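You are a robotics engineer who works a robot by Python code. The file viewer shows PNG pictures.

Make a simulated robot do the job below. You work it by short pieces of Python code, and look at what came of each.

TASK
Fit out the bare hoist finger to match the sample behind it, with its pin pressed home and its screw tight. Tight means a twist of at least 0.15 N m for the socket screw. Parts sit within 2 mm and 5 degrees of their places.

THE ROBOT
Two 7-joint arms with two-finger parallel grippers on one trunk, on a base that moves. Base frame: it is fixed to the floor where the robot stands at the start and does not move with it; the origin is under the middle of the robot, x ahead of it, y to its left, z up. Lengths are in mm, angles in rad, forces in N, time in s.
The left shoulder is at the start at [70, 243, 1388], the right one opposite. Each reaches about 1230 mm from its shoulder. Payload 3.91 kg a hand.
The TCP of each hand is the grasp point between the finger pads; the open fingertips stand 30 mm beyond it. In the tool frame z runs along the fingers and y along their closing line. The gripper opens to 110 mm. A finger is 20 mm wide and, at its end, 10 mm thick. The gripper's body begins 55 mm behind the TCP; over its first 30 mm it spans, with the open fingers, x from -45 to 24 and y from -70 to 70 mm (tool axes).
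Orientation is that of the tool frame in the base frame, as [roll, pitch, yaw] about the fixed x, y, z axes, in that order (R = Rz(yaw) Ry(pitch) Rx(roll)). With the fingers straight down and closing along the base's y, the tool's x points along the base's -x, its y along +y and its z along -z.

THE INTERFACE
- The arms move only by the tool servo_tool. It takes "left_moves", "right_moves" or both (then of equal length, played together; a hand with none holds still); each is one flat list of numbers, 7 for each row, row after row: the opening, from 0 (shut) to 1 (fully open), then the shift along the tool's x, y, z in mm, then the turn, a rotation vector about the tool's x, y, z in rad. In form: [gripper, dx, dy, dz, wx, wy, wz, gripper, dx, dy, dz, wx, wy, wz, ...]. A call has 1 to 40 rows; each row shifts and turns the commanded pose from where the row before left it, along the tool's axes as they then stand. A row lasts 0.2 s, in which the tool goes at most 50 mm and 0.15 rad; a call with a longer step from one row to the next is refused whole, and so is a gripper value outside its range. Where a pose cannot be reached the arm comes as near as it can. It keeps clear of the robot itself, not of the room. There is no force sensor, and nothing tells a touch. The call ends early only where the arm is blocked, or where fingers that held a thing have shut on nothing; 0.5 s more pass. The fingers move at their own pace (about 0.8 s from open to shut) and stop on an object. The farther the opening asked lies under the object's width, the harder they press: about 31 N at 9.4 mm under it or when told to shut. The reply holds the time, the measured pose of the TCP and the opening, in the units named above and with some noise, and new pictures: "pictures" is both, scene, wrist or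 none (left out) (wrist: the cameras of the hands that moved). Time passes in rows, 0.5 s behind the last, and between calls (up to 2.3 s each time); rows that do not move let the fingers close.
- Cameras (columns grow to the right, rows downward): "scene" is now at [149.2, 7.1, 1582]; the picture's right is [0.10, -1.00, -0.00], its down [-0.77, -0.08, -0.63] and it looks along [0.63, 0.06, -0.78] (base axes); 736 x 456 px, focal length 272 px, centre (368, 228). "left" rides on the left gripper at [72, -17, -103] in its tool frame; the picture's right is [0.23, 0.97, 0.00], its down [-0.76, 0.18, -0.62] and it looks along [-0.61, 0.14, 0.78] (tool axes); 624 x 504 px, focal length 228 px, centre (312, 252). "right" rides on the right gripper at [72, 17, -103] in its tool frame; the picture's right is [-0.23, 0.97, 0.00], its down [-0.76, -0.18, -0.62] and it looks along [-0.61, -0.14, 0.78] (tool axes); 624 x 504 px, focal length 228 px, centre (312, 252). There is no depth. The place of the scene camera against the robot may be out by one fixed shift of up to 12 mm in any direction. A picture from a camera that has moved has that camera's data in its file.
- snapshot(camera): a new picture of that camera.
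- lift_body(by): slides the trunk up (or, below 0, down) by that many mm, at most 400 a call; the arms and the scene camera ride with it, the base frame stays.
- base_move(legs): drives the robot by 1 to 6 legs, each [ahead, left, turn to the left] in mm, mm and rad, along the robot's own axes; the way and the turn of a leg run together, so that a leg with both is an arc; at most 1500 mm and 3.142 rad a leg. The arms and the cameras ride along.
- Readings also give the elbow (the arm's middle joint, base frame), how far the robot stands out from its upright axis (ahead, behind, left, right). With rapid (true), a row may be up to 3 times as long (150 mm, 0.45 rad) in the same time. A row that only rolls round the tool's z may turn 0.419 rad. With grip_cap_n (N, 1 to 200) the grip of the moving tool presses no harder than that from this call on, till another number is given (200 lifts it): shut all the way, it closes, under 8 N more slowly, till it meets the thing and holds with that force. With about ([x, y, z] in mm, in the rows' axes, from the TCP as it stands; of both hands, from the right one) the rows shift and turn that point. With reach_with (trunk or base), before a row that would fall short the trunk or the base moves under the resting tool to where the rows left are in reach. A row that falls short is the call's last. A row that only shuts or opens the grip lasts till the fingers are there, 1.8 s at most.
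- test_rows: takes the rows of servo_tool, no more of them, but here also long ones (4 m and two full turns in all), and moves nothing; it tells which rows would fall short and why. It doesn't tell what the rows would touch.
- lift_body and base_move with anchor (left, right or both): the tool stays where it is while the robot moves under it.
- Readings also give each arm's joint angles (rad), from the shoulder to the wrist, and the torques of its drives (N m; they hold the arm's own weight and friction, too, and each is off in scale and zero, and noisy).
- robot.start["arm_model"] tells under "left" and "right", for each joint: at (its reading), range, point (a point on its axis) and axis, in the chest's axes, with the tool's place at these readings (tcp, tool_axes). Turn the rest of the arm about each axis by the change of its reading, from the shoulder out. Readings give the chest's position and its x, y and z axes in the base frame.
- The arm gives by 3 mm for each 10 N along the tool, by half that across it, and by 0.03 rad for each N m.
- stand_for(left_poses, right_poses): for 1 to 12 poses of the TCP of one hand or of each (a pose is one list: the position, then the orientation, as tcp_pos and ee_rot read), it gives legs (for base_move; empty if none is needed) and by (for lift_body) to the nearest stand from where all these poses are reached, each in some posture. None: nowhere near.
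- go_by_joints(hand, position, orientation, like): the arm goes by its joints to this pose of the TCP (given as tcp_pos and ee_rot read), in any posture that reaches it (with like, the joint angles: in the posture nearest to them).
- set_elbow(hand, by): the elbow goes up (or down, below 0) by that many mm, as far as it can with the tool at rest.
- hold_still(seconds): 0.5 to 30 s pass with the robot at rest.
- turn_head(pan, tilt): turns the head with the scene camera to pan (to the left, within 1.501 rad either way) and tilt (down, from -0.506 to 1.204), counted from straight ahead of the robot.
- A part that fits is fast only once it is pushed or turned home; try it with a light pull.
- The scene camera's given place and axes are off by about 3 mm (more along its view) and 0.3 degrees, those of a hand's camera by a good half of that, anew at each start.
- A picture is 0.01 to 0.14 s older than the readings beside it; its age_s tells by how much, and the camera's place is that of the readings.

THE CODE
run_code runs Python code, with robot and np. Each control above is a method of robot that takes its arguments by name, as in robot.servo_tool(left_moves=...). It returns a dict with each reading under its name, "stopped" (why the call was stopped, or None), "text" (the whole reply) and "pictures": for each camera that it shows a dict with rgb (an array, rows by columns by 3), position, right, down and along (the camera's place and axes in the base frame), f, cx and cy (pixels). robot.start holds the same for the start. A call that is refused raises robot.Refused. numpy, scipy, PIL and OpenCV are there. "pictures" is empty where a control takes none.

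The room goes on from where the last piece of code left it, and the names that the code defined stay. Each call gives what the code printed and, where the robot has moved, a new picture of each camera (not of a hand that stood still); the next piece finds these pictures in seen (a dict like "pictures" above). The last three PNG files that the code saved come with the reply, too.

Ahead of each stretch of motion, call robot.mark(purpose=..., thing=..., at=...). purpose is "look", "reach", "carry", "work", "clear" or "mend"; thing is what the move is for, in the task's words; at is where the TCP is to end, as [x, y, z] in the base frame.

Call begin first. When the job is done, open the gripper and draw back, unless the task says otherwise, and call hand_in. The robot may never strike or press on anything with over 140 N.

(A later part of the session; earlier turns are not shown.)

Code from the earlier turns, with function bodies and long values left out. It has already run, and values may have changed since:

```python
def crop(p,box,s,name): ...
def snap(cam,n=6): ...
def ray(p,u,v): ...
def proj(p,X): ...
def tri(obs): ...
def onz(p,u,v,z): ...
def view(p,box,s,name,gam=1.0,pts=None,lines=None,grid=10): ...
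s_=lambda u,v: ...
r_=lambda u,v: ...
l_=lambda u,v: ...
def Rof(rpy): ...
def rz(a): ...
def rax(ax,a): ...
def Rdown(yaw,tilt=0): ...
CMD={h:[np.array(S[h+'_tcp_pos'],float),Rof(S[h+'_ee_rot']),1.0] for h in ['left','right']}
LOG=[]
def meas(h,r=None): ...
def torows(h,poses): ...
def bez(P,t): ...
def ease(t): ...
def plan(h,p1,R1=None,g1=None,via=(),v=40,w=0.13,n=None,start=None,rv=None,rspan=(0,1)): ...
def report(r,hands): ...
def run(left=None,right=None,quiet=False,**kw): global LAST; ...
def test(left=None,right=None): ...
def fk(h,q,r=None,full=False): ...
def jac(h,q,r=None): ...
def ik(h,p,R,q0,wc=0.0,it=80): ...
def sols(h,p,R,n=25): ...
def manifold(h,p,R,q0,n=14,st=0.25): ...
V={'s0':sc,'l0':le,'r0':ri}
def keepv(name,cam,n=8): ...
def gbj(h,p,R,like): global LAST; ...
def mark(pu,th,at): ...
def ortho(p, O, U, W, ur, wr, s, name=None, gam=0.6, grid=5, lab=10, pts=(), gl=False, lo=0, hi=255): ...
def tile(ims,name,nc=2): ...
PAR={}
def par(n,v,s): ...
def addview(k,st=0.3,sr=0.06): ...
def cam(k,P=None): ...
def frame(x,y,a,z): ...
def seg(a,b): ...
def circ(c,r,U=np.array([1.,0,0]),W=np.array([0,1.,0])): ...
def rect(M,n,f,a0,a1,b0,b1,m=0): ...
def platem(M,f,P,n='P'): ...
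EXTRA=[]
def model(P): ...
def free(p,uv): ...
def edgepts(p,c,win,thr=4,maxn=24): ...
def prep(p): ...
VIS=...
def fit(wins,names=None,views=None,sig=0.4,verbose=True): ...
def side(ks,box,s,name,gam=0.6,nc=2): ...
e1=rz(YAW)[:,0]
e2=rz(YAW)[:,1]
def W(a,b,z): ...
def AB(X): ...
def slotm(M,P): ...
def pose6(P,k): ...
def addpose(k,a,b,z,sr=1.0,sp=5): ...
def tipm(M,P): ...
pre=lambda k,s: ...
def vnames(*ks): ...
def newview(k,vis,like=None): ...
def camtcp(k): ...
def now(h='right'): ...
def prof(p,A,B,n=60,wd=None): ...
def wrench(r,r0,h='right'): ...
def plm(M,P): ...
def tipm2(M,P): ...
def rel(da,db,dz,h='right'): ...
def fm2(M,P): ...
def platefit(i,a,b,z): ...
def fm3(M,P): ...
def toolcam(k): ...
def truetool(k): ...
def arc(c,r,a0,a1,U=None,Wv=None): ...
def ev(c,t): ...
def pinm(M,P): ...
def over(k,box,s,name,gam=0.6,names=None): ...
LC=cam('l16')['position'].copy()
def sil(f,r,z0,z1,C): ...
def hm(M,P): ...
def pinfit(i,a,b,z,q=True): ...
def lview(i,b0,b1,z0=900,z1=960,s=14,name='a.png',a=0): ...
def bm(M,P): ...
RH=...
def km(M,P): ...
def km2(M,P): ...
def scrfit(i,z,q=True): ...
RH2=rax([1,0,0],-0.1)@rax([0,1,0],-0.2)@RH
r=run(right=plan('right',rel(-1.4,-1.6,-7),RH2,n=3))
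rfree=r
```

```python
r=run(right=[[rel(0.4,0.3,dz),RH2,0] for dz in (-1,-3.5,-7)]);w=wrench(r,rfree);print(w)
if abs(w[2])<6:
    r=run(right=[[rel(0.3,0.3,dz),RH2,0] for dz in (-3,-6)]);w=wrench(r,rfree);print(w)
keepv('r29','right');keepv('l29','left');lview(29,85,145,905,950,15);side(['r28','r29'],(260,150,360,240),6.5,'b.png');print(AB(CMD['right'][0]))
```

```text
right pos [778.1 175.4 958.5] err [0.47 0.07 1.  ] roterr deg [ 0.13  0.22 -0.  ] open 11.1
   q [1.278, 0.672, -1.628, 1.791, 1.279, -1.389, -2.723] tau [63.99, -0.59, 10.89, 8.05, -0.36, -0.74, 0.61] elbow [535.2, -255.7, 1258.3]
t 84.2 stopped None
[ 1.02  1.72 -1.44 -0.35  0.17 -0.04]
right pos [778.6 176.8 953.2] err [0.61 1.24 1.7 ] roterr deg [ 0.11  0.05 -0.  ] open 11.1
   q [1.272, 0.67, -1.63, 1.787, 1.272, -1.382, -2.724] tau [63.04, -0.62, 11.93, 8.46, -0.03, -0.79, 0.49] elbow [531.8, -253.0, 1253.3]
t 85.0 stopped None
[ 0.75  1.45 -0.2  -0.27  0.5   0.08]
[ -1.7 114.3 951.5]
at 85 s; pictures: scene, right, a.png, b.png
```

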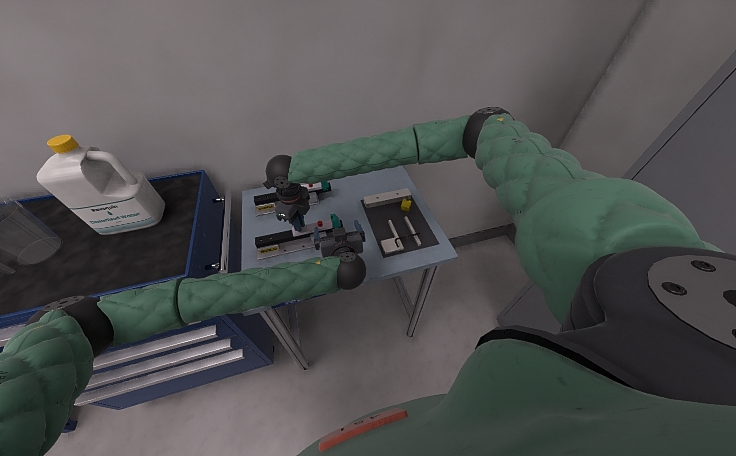

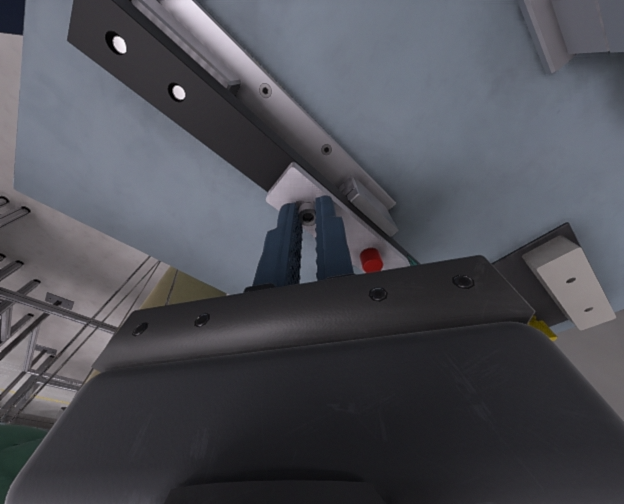

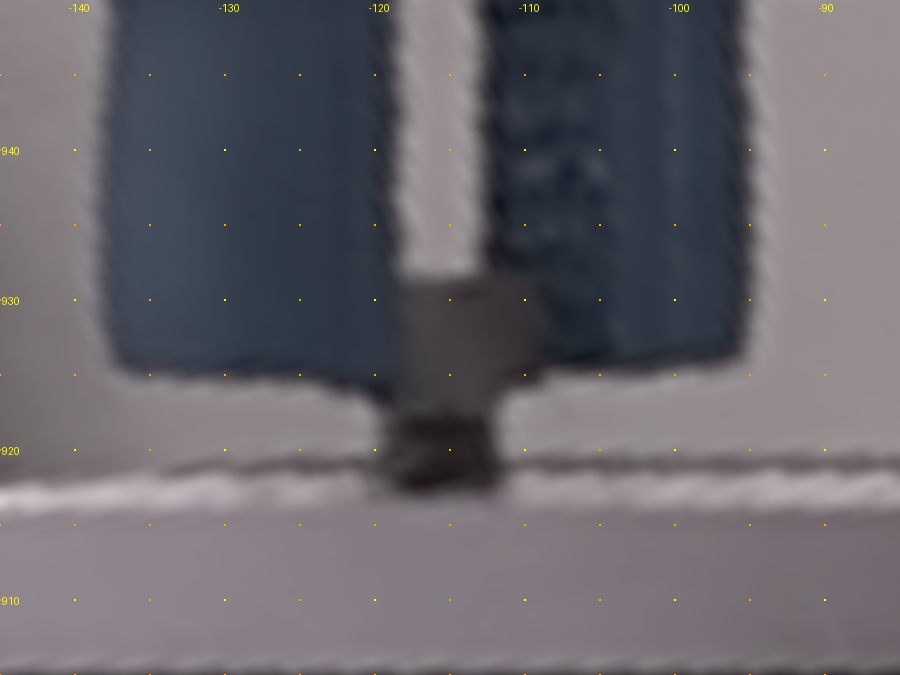

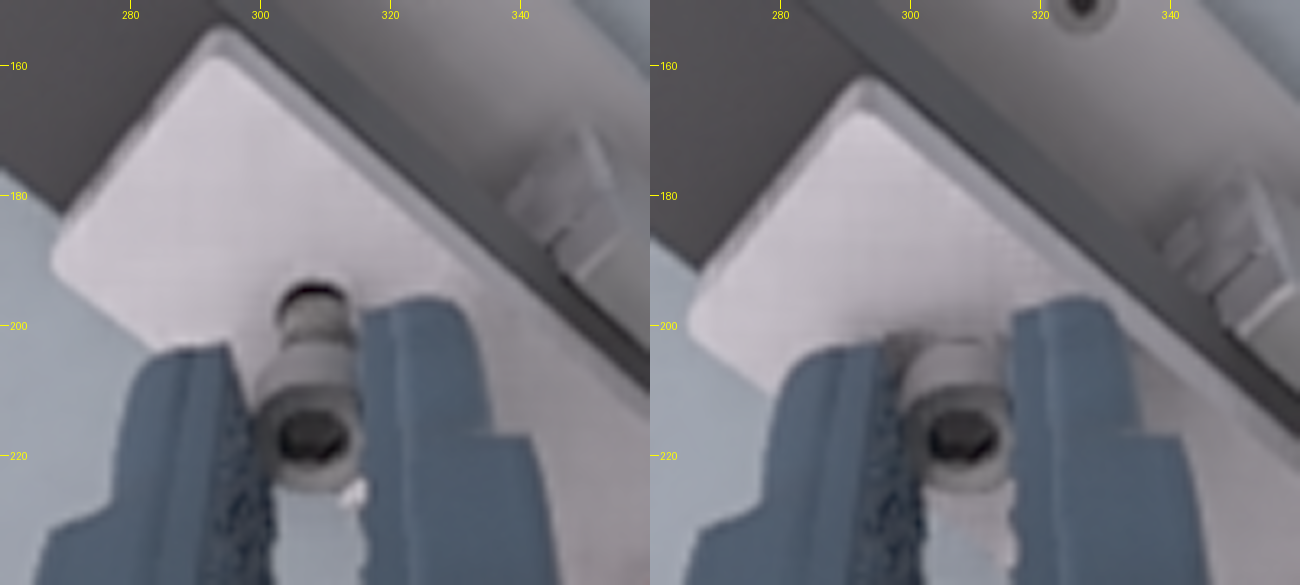

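```python
mark('work','socket screw',W(-1.5,114.5,945))
TILT=rax([1,0,0],-0.1)@rax([0,1,0],-0.2)
YW=[222.]
def spin(y1,p1,g,step=0.40):
    y0=YW[0];p0=CMD['right'][0];n=int(np.ceil(abs(np.radians(y1-y0))/step));YW[0]=y1
    return [[p0+(p1-p0)*i/n,TILT@Rdown(y0+(y1-y0)*i/n),g] for i in range(1,n+1)]
r=run(right=[[rel(0,0,-2),RH2,0]]);print(wrench(r,rfree))
keepv('l30','left');i1=lview(30,95,135,910,940,15,None)
B=spin(42,rel(0,0,-0.7),0)
try:
    r=run(right=B)
except robot.Refused as e:
    print('refused',e);YW[0]=222.;B=spin(42,rel(0,0,0),0);r=run(right=B)
print(wrench(r,rfree));keepv('l31','left');keepv('r31','right');tile([i1,lview(31,95,135,910,940,15,None)],'a.png')
```

```text
right pos [778.1 175.9 951.3] err [0.11 0.34 1.8 ] roterr deg [0.2  0.14 0.11] open 11.1
   q [1.271, 0.67, -1.63, 1.784, 1.272, -1.381, -2.726] tau [60.13, 0.8, 10.04, 7.15, -0.39, -0.78, 0.56] elbow [534.7, -252.7, 1252.0]
t 85.4 stopped None
[ 1.56  0.07 -4.71 -0.06  0.27  0.01]
right pos [780.  176.  950.9] err [2.01 0.44 2.1 ] roterr deg [ 0.25 -0.28  0.26] open 11.1
   q [1.026, 0.651, -1.309, 1.784, 1.122, -1.569, 0.337] tau [54.88, 3.09, 8.37, 9.89, 0.24, -1.27, 0.54] elbow [498.6, -246.4, 1161.1]
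t 87.5 stopped None
[-9.4  -8.33 -4.94  1.25 -1.05  0.04]
at 87 s; pictures: scene, right, a.png
```

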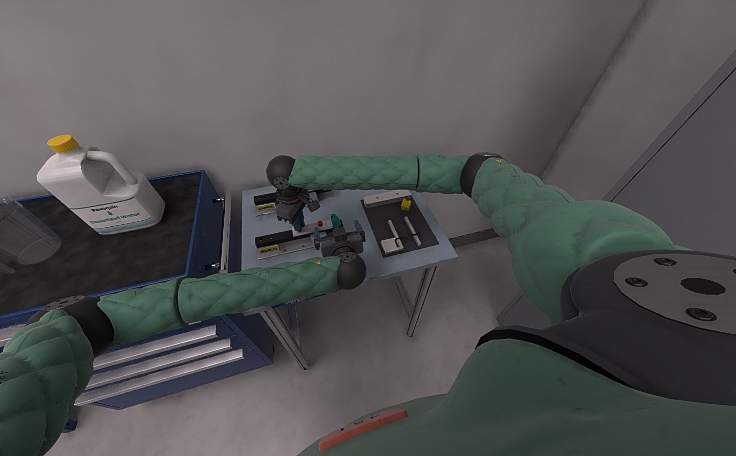

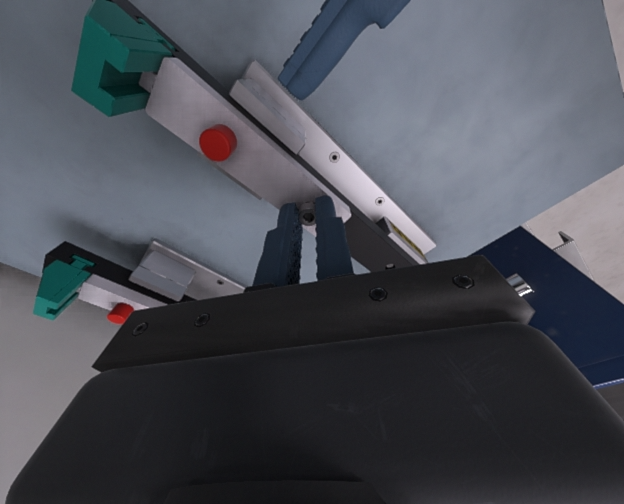

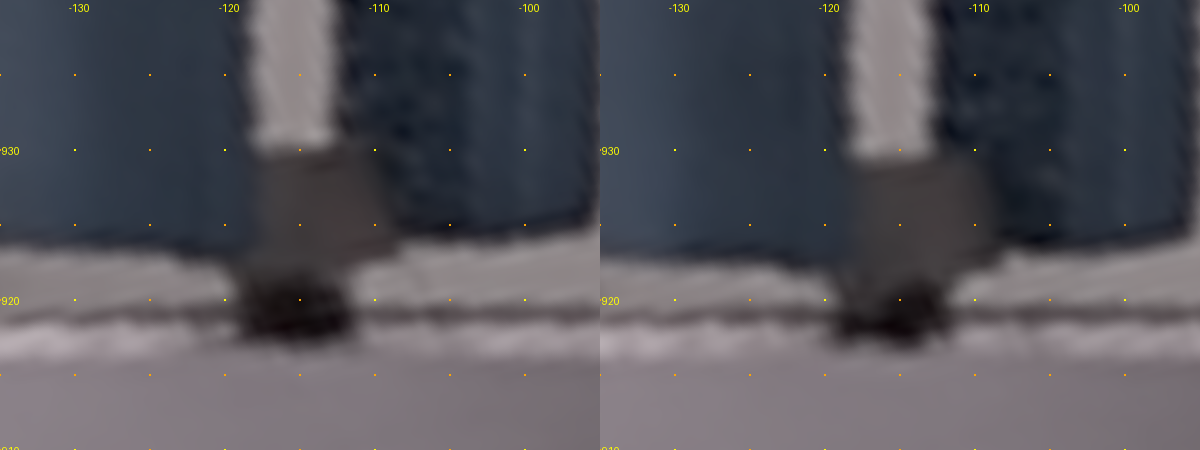

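```python
PIT=1.25;zc=[949.1]
def ctr(z): return W(-0.8,114.7,z)
def turn(y1,step=0.40):
    zc[0]-=PIT*(YW[0]-y1)/360
    r=run(right=spin(y1,ctr(zc[0]),0,step));return r
def rewind(y1):
    p,R,_=CMD['right'];g=0.2
    B=[[p,R,g]]+spin(y1,ctr(zc[0]),g);B+=[B[-1],[B[-1][0],B[-1][1],0]]
    return run(right=B)
r=turn(-100);keepv('l32','left')
if not r['stopped']:
    r=rewind(222);keepv('l33','left');keepv('r33','right')
    tile([lview(32,95,135,910,940,15,None),lview(33,95,135,910,940,15,None)],'a.png');side(['r29','r33'],(270,180,350,240),8,'b.png')
```

```text
right pos [779.8 175.6 950.4] err [ 0.85 -0.16  1.79] roterr deg [-0.11 -0.03 -0.02] open 11.1
   q [0.766, 0.546, -0.951, 1.78, 0.918, -1.794, 2.684] tau [56.63, 1.27, 7.92, 13.12, 0.04, -0.25, 0.54] elbow [456.7, -200.1, 1058.7]
t 89.2 stopped None
right pos [779.8 176.7 950.5] err [0.85 0.94 1.89] roterr deg [0.2  0.14 0.17] open 12.2
   q [1.274, 0.668, -1.639, 1.78, 1.276, -1.374, -2.728] tau [63.4, -0.72, 11.04, 9.8, 0.35, -0.87, 0.73] elbow [531.4, -251.8, 1254.8]
t 94.3 stopped None
at 94 s; pictures: scene, right, a.png, b.png
```

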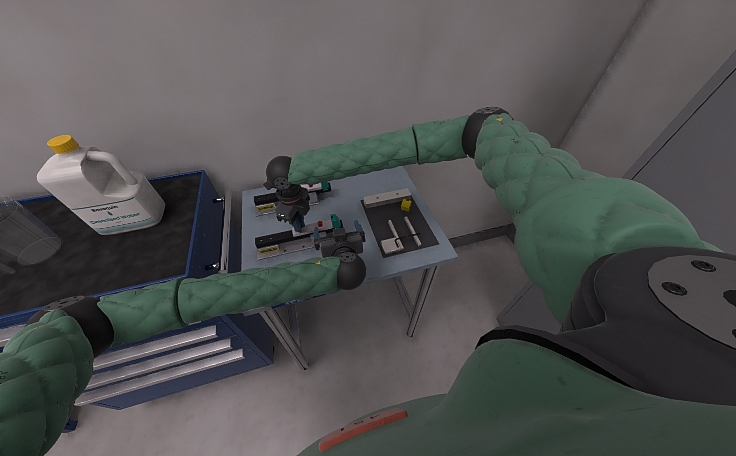

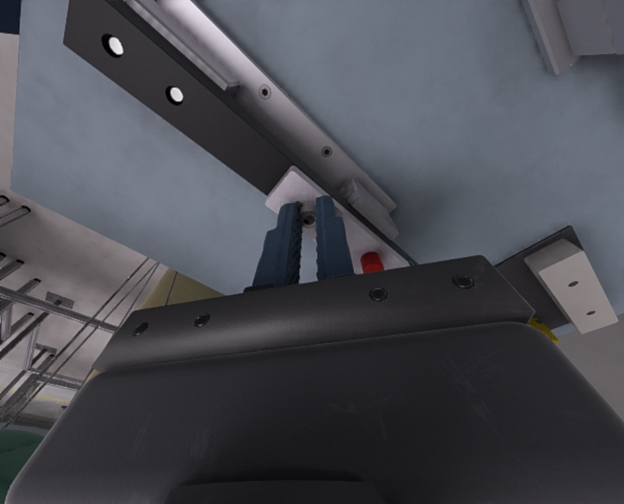

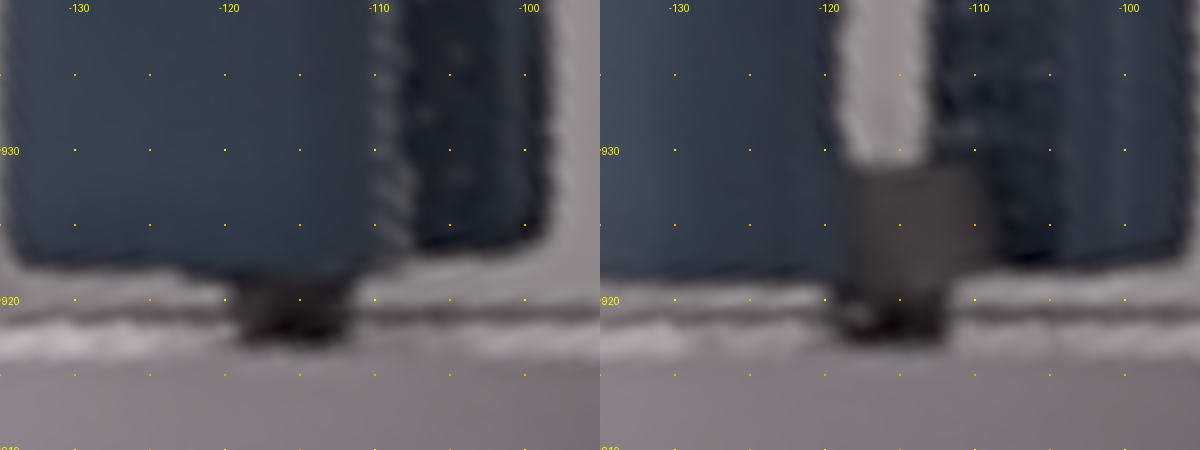

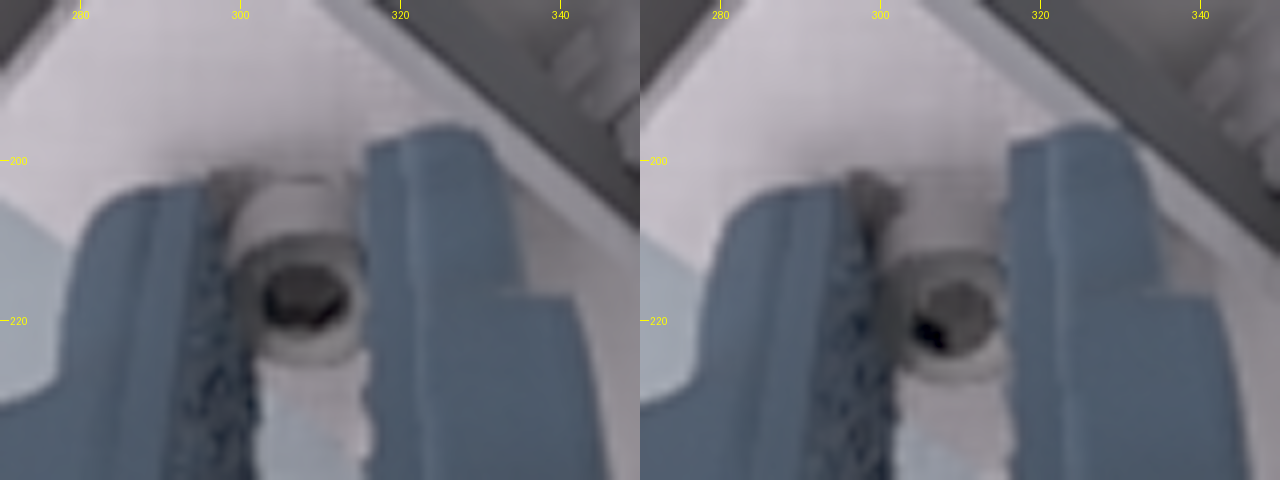

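```python
def turn(y1,off=0.,step=0.40):
    y0=YW[0];z0=zc[0];n=int(np.ceil(abs(np.radians(y1-y0))/step));B=[]
    for i in range(1,n+1):
        y=y0+(y1-y0)*i/n;R=TILT@Rdown(y);zc[0]=z0-PIT*(y0-y)/360;s=min(1,(222-y)/180)
        B.append([W(-1.4+.6*s,113.9+.7*s,zc[0])-R[:,0]*off,R,0])
    YW[0]=y1;return run(right=B)
def rewind(y1,dz=0):
    p,R,_=CMD['right'];g=0.2;zc[0]+=dz
    B=[[p,R,g]]+spin(y1,W(-1.4,113.9,zc[0]),g);B+=[B[-1],[B[-1][0],B[-1][1],0]]
    return run(right=B)
r=turn(-105,-1.0);keepv('l34','left')
if not r['stopped']:
    r=rewind(226,0.5);keepv('l35','left');keepv('r35','right')
    tile([lview(34,95,135,910,940,15,None),lview(35,95,135,910,940,15,None)],'a.png');side(['r29','r35'],(270,180,350,240),8,'b.png')
```

```text
right pos [778.1 177.5 947.9] err [-1.09  0.87  0.43] roterr deg [-0.11 -0.13 -0.23] open 12.1
   q [0.754, 0.539, -0.939, 1.78, 0.901, -1.799, 2.766] tau [53.72, 2.42, 7.3, 13.49, 0.46, -0.96, 0.5] elbow [453.2, -197.0, 1054.6]
t 97.8 stopped None
right pos [777.9 174.7 947.7] err [-0.3  -0.4  -0.27] roterr deg [0.16 0.1  0.35] open 12.3
   q [1.288, 0.668, -1.662, 1.782, 1.281, -1.358, -2.796] tau [63.25, 0.31, 11.92, 7.52, -0.35, -0.73, 0.65] elbow [534.5, -253.6, 1259.1]
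t 102.3 stopped None
at 102 s; pictures: scene, right, a.png, b.png
```

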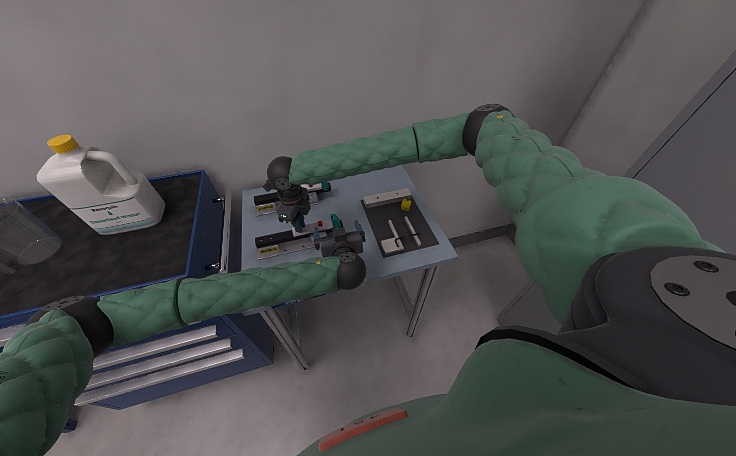

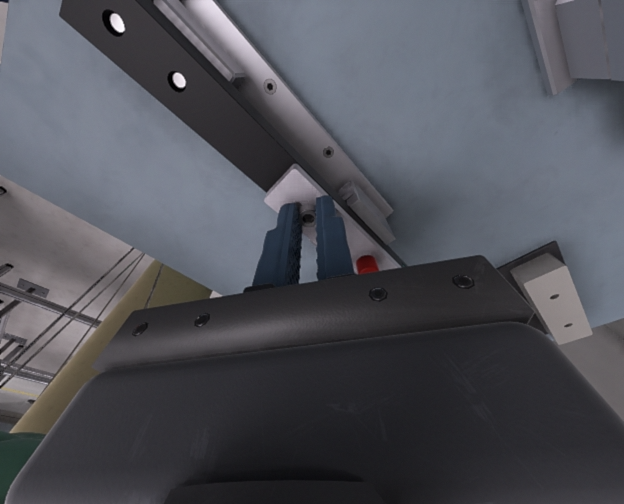

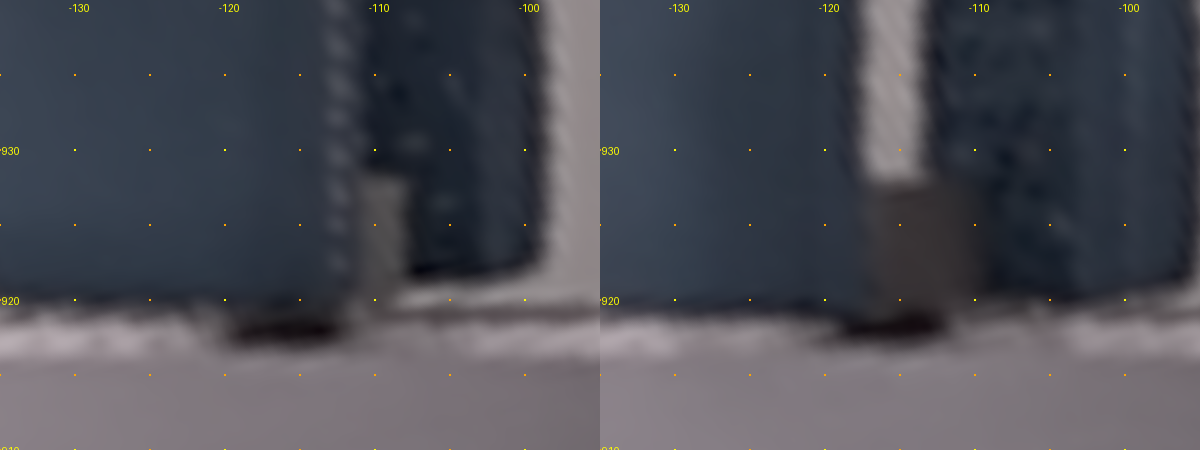

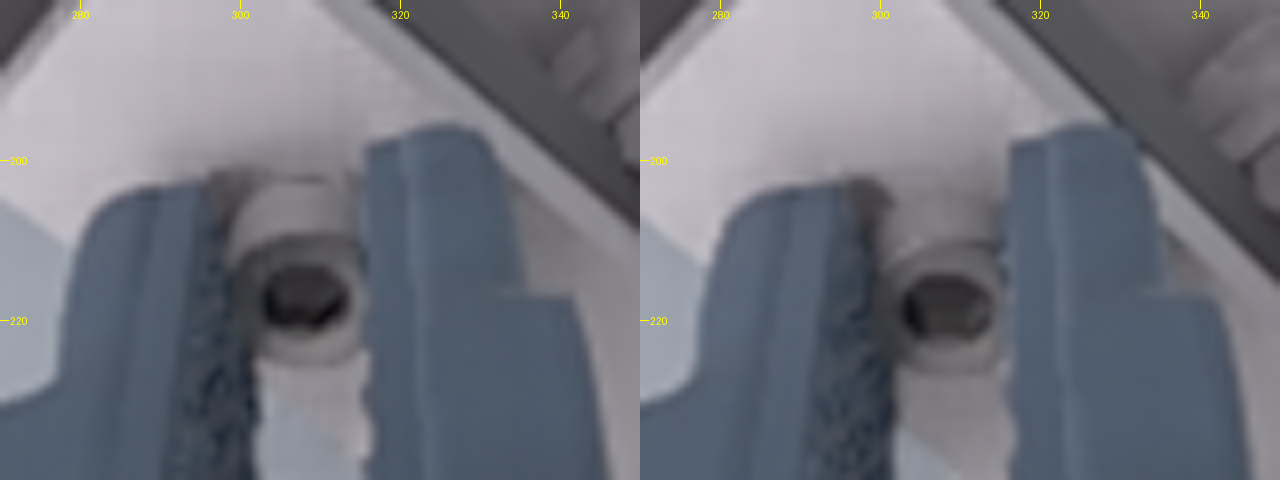

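```python
r=turn(-108,0);keepv('l36','left')
if not r['stopped']:
    r=rewind(226,1.3);keepv('l37','left');keepv('r37','right')
    tile([lview(36,95,135,910,940,15,None),lview(37,95,135,910,940,15,None)],'a.png');side(['r29','r37'],(270,180,350,240),8,'b.png')
```

```text
right pos [778.7 174.  947.5] err [-0.23 -1.66  0.69] roterr deg [ 0.09  0.17 -0.44] open 12.2
   q [0.754, 0.545, -0.939, 1.777, 0.913, -1.791, 2.82] tau [56.43, 6.07, 8.84, 12.26, -1.04, -1.34, 0.53] elbow [450.7, -201.4, 1053.8]
t 105.8 stopped None
right pos [779.3 174.  947. ] err [ 1.1  -1.1  -1.11] roterr deg [0.29 0.07 0.24] open 12.3
   q [1.281, 0.672, -1.655, 1.782, 1.279, -1.36, -2.798] tau [63.98, 0.07, 11.59, 7.0, -0.49, -0.94, 0.64] elbow [534.0, -254.7, 1258.6]
t 110.6 stopped None
at 111 s; pictures: scene, a.png, b.png
```

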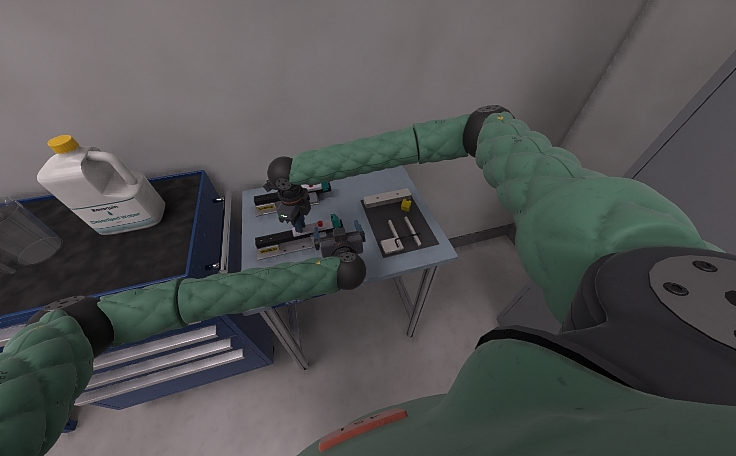

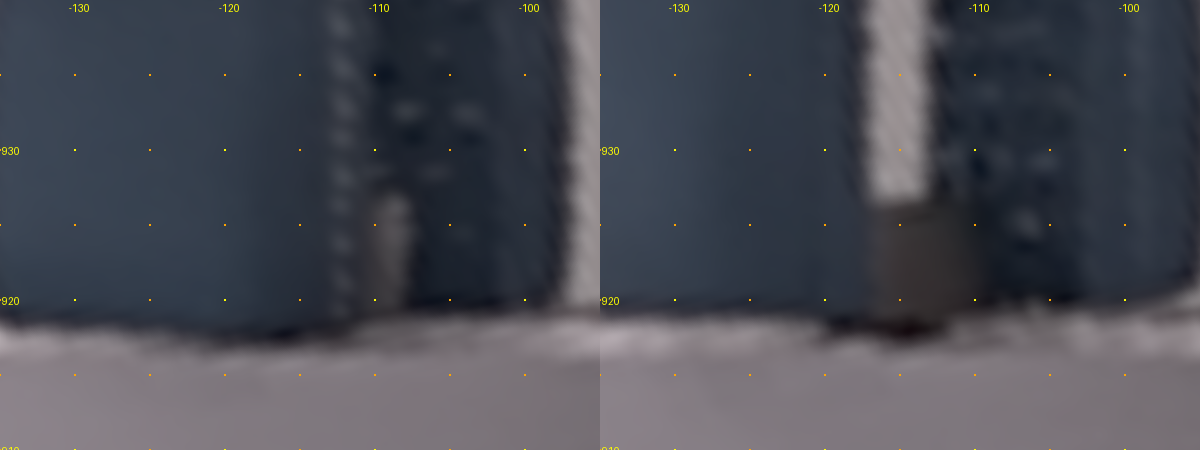

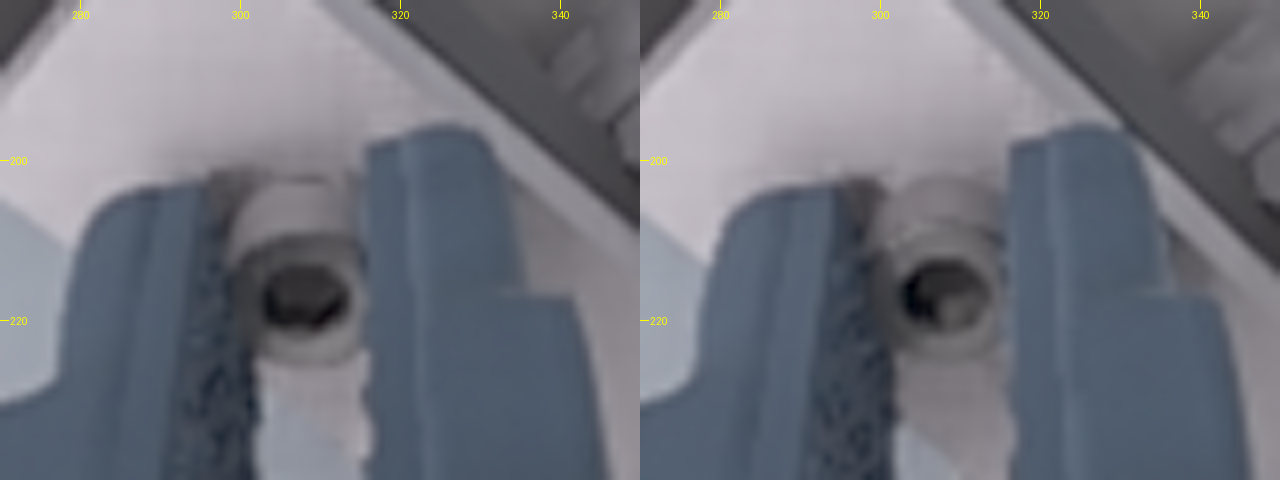

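```python
t7=[x[0]['right_joint torques'][6] for x in LOG];print('baseline',np.mean(t7),np.std(t7),len(t7));T7=np.mean(t7)
for y in (30,-20,-65,-108):
    r=turn(y,0.2);tw=r['right_joint torques'][6]-T7;print('twist',y,round(tw,2))
    if tw>0.18 or r['stopped']: break
keepv('l38','left');keepv('r38','right');lview(38,95,135,910,940,15);side(['r37','r38'],(270,180,350,240),8,'b.png')
```

```text
baseline 0.607560975609756 0.05771166715558869 41
right pos [781.  176.1 947.3] err [ 1.89  0.34 -0.13] roterr deg [ 0.21 -0.07 -0.34] open 12.1
   q [1.021, 0.651, -1.309, 1.78, 1.121, -1.564, 0.553] tau [56.76, 5.84, 9.23, 11.15, 0.08, -1.99, 0.66] elbow [497.1, -244.6, 1160.5]
t 112.9 stopped None
twist 30 0.05
right pos [779.3 175.5 946.1] err [ 0.18 -0.09 -1.16] roterr deg [ 0.23 -0.03 -0.32] open 12.1
   q [0.932, 0.628, -1.189, 1.778, 1.061, -1.637, 1.386] tau [57.91, 8.06, 10.05, 11.57, -0.23, -2.02, 0.56] elbow [482.4, -234.8, 1126.3]
t 113.8 stopped None
twist -20 -0.05
right pos [778.8 175.2 946. ] err [-0.22 -0.28 -1.1 ] roterr deg [-0.02 -0.08 -0.35] open 12.1
   q [0.848, 0.595, -1.073, 1.78, 0.993, -1.71, 2.129] tau [58.32, 5.78, 10.83, 12.9, -0.29, -1.63, 0.51] elbow [471.6, -221.8, 1092.5]
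t 114.7 stopped None
twist -65 -0.1
right pos [778.9 174.3 947.3] err [ 0.03 -1.17  0.35] roterr deg [ 0.18 -0.1  -0.55] open 12.1
   q [0.761, 0.552, -0.953, 1.782, 0.916, -1.78, 2.831] tau [58.03, 5.22, 9.79, 13.73, -0.32, -1.49, 0.54] elbow [448.8, -202.7, 1058.9]
t 115.7 stopped None
twist -108 -0.07
at 116 s; pictures: scene, right, a.png, b.png
```

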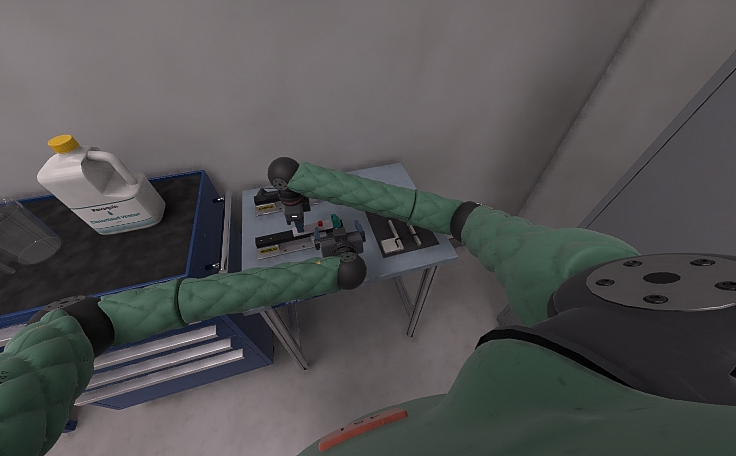

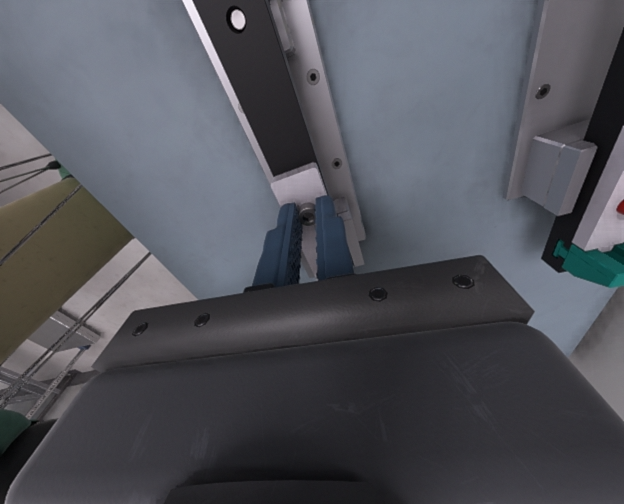

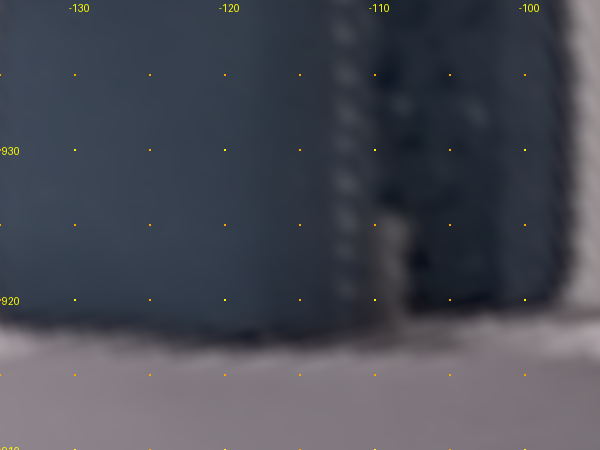

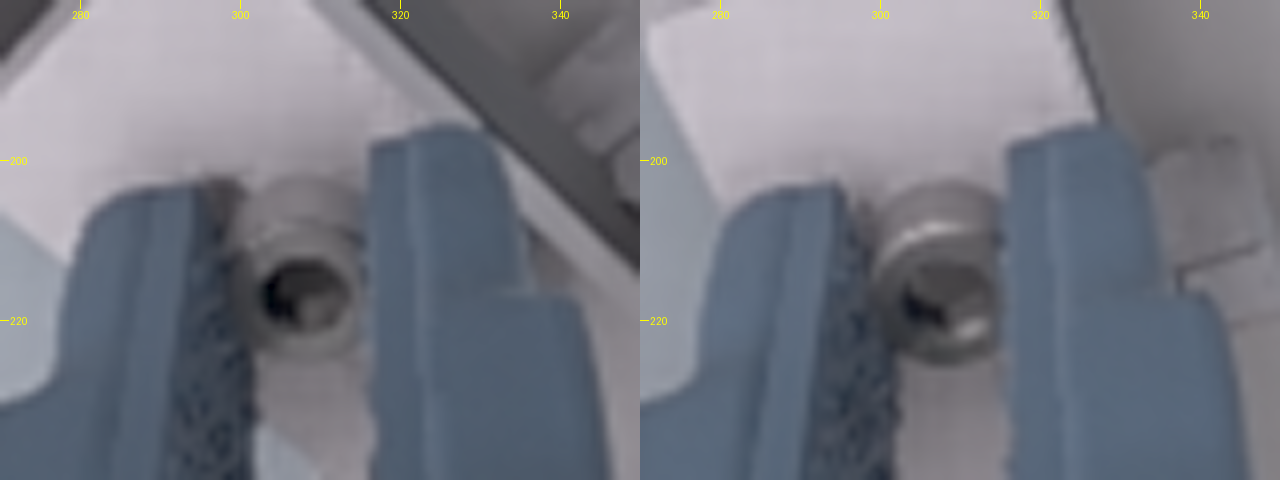

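```python
p,R,_=CMD['right'];zc[0]=947.2
B=[[p,R,0.2]]+spin(135,W(-1.1,114.3,zc[0]),0.2);B+=[B[-1],[B[-1][0],B[-1][1],0]]
r=run(right=B);keepv('r39','right')
PIT=0.6
for y in (88,42):
    r=turn(y,0.);tw=r['right_joint torques'][6]-T7;print('twist',y,round(tw,2))
    if tw>0.25 or r['stopped']: break
keepv('l40','left');keepv('r40','right');lview(40,95,135,910,940,15);side(['r39','r40'],(270,180,350,240),8,'b.png')
```

```text
right pos [779.2 177.2 946. ] err [ 0.62  1.77 -1.2 ] roterr deg [0.2  0.1  0.08] open 12.2
   q [1.176, 0.668, -1.518, 1.778, 1.216, -1.443, -1.236] tau [63.48, 2.98, 11.45, 7.61, -0.73, -1.06, 0.63] elbow [522.3, -252.1, 1217.6]
t 119.5 stopped None
right pos [779.2 177.2 945.9] err [ 0.45  1.68 -1.22] roterr deg [ 0.09 -0.18 -0.3 ] open 12.2
   q [1.108, 0.665, -1.428, 1.78, 1.173, -1.496, -0.428] tau [64.51, 3.34, 11.55, 8.97, -0.98, -1.26, 0.62] elbow [509.1, -250.2, 1192.3]
t 120.5 stopped None
twist 88 0.01
right pos [779.4 177.1 945.8] err [ 0.47  1.44 -1.25] roterr deg [ 0.19  0.05 -0.25] open 12.1
   q [1.038, 0.654, -1.333, 1.778, 1.133, -1.552, 0.347] tau [63.38, 4.9, 12.43, 9.6, -1.11, -1.25, 0.59] elbow [499.3, -247.7, 1166.1]
t 121.4 stopped None
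twist 42 -0.02
at 121 s; pictures: scene, right, a.png, b.png
```

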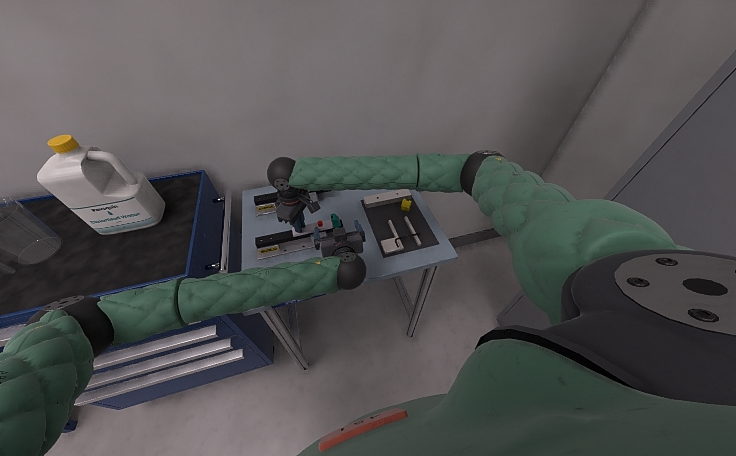

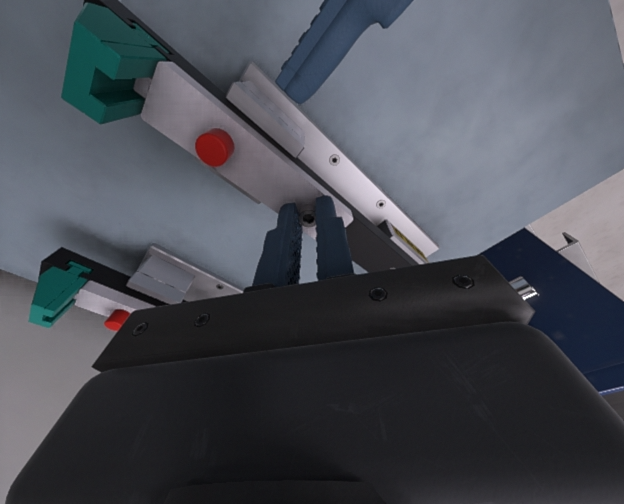

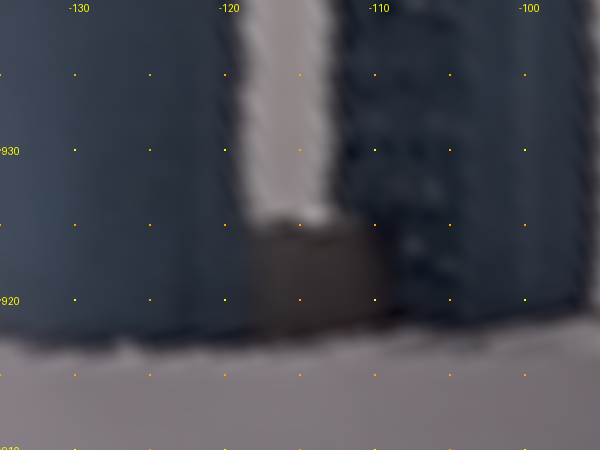

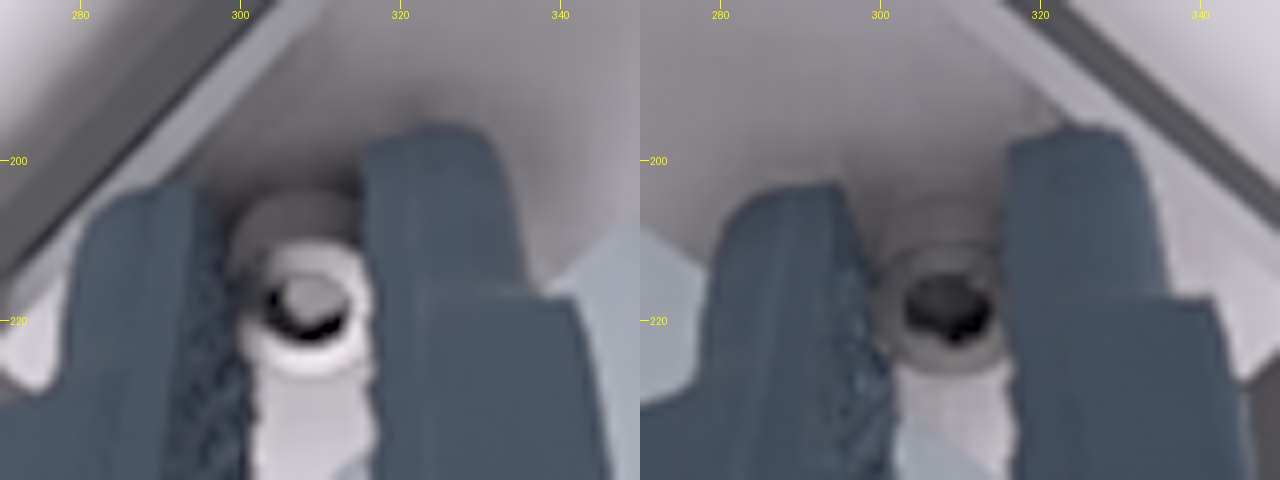

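```python
ks=['r40']
for y in (12,-18,-48,-78):
    r=turn(y,0.);tw=r['right_joint torques'][6]-T7;print('twist',y,round(tw,2));k=f'ry{y}';keepv(k,'right');ks.append(k)
    if tw>0.25 or r['stopped']: break
side(ks,(292,202,324,232),13,'b.png',nc=3)
```

```text
right pos [779.5 177.1 945.8] err [ 0.57  1.44 -1.2 ] roterr deg [ 0.21  0.11 -0.39] open 12.1
   q [0.995, 0.644, -1.274, 1.778, 1.105, -1.588, 0.855] tau [61.33, 4.31, 11.65, 9.92, -0.62, -1.06, 0.62] elbow [495.4, -241.6, 1148.9]
t 122.3 stopped None
twist 12 0.01
right pos [779.1 176.7 945.1] err [ 0.17  1.04 -1.85] roterr deg [ 0.19 -0.19 -0.14] open 11.5
   q [0.942, 0.632, -1.208, 1.778, 1.065, -1.625, 1.353] tau [61.64, 4.89, 12.04, 10.29, -0.84, -1.21, 0.75] elbow [488.7, -240.1, 1132.1]
t 123.0 stopped None
twist -18 0.14
right pos [779.1 176.5 945.2] err [ 0.17  0.84 -1.7 ] roterr deg [-0.01  0.15  0.07] open 12.0
   q [0.892, 0.611, -1.134, 1.777, 1.03, -1.676, 1.848] tau [59.2, 5.41, 10.35, 11.11, -0.74, -1.15, 0.54] elbow [475.9, -224.8, 1109.7]
t 123.8 stopped None
twist -48 -0.07
right pos [779.1 174.7 946.2] err [ 0.17 -0.96 -0.65] roterr deg [ 0.04 -0.08  0.04] open 11.8
   q [0.831, 0.588, -1.052, 1.78, 0.977, -1.723, 2.342] tau [56.88, 3.99, 9.7, 13.21, -0.35, -0.83, 0.73] elbow [465.9, -218.9, 1084.9]
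t 124.6 stopped None
twist -78 0.12
at 125 s; pictures: scene, right, b.png
```

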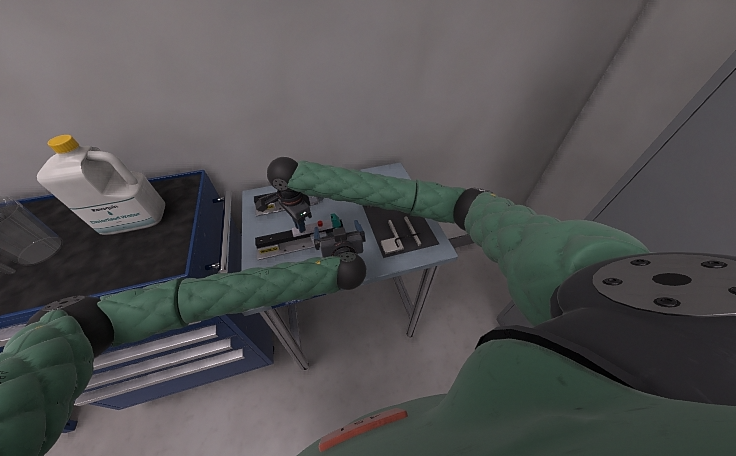

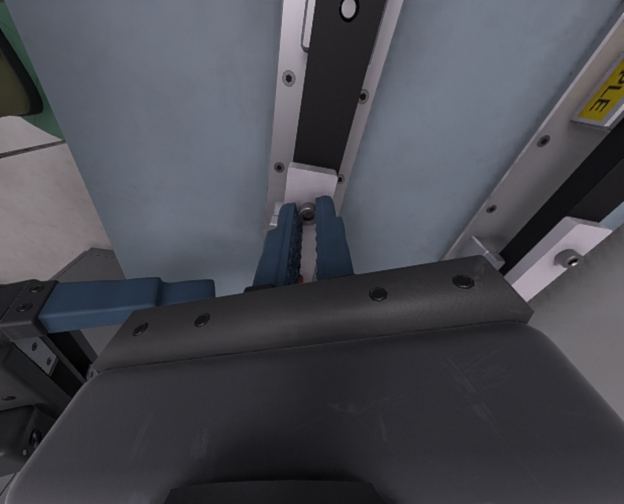

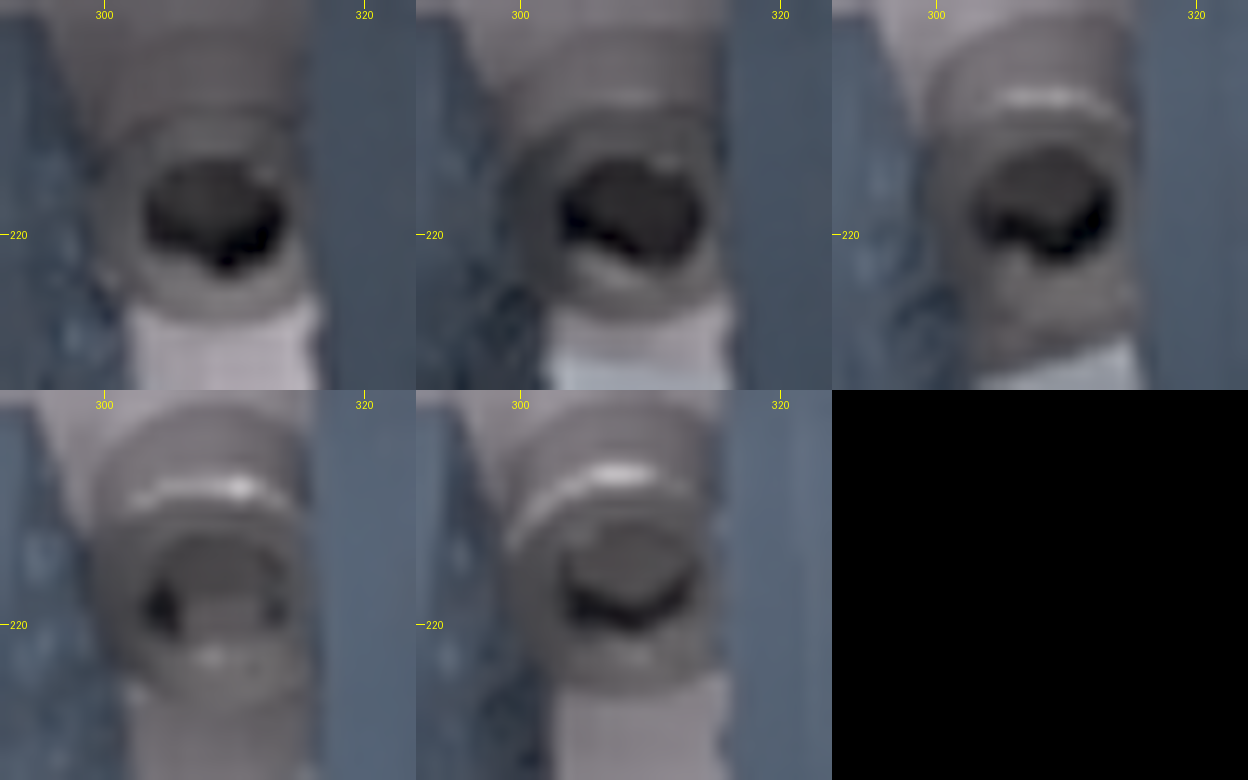

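```python
newview('r14','Ml Bf Bb C0');fit([3,2,1.2],vnames('r14'),['r14']);del VIS['r14']
tile([ortho(cam(k),W(0,0,870),-e2,e1,(165,280),(-135,-75),6,gam=0.5) for k in ['r13','r14','r1','r2','r0','r3']],'a.png')
ims=[]
for k in ['ry12','ry-18','ry-48','ry-78']:
    ims.append(ortho(cam(V[k]),W(0,115.3,924),-e2,e1,(-8,8),(-8,8),20,gam=0.6,grid=2))
tile(ims,'b.png',4)
```

```text
r14 Ml:-0.02 Bf:0.07 Bb:-0.15 C0:0.06 | rms 0.15
r14t0=0.25(0.27) r14t1=-0.69(0.20) r14t2=0.70(0.36) r14r0=0.02(0.07) r14r1=-0.09(0.09) r14r2=-0.03(0.05)
at 125 s; pictures: a.png, b.png
```

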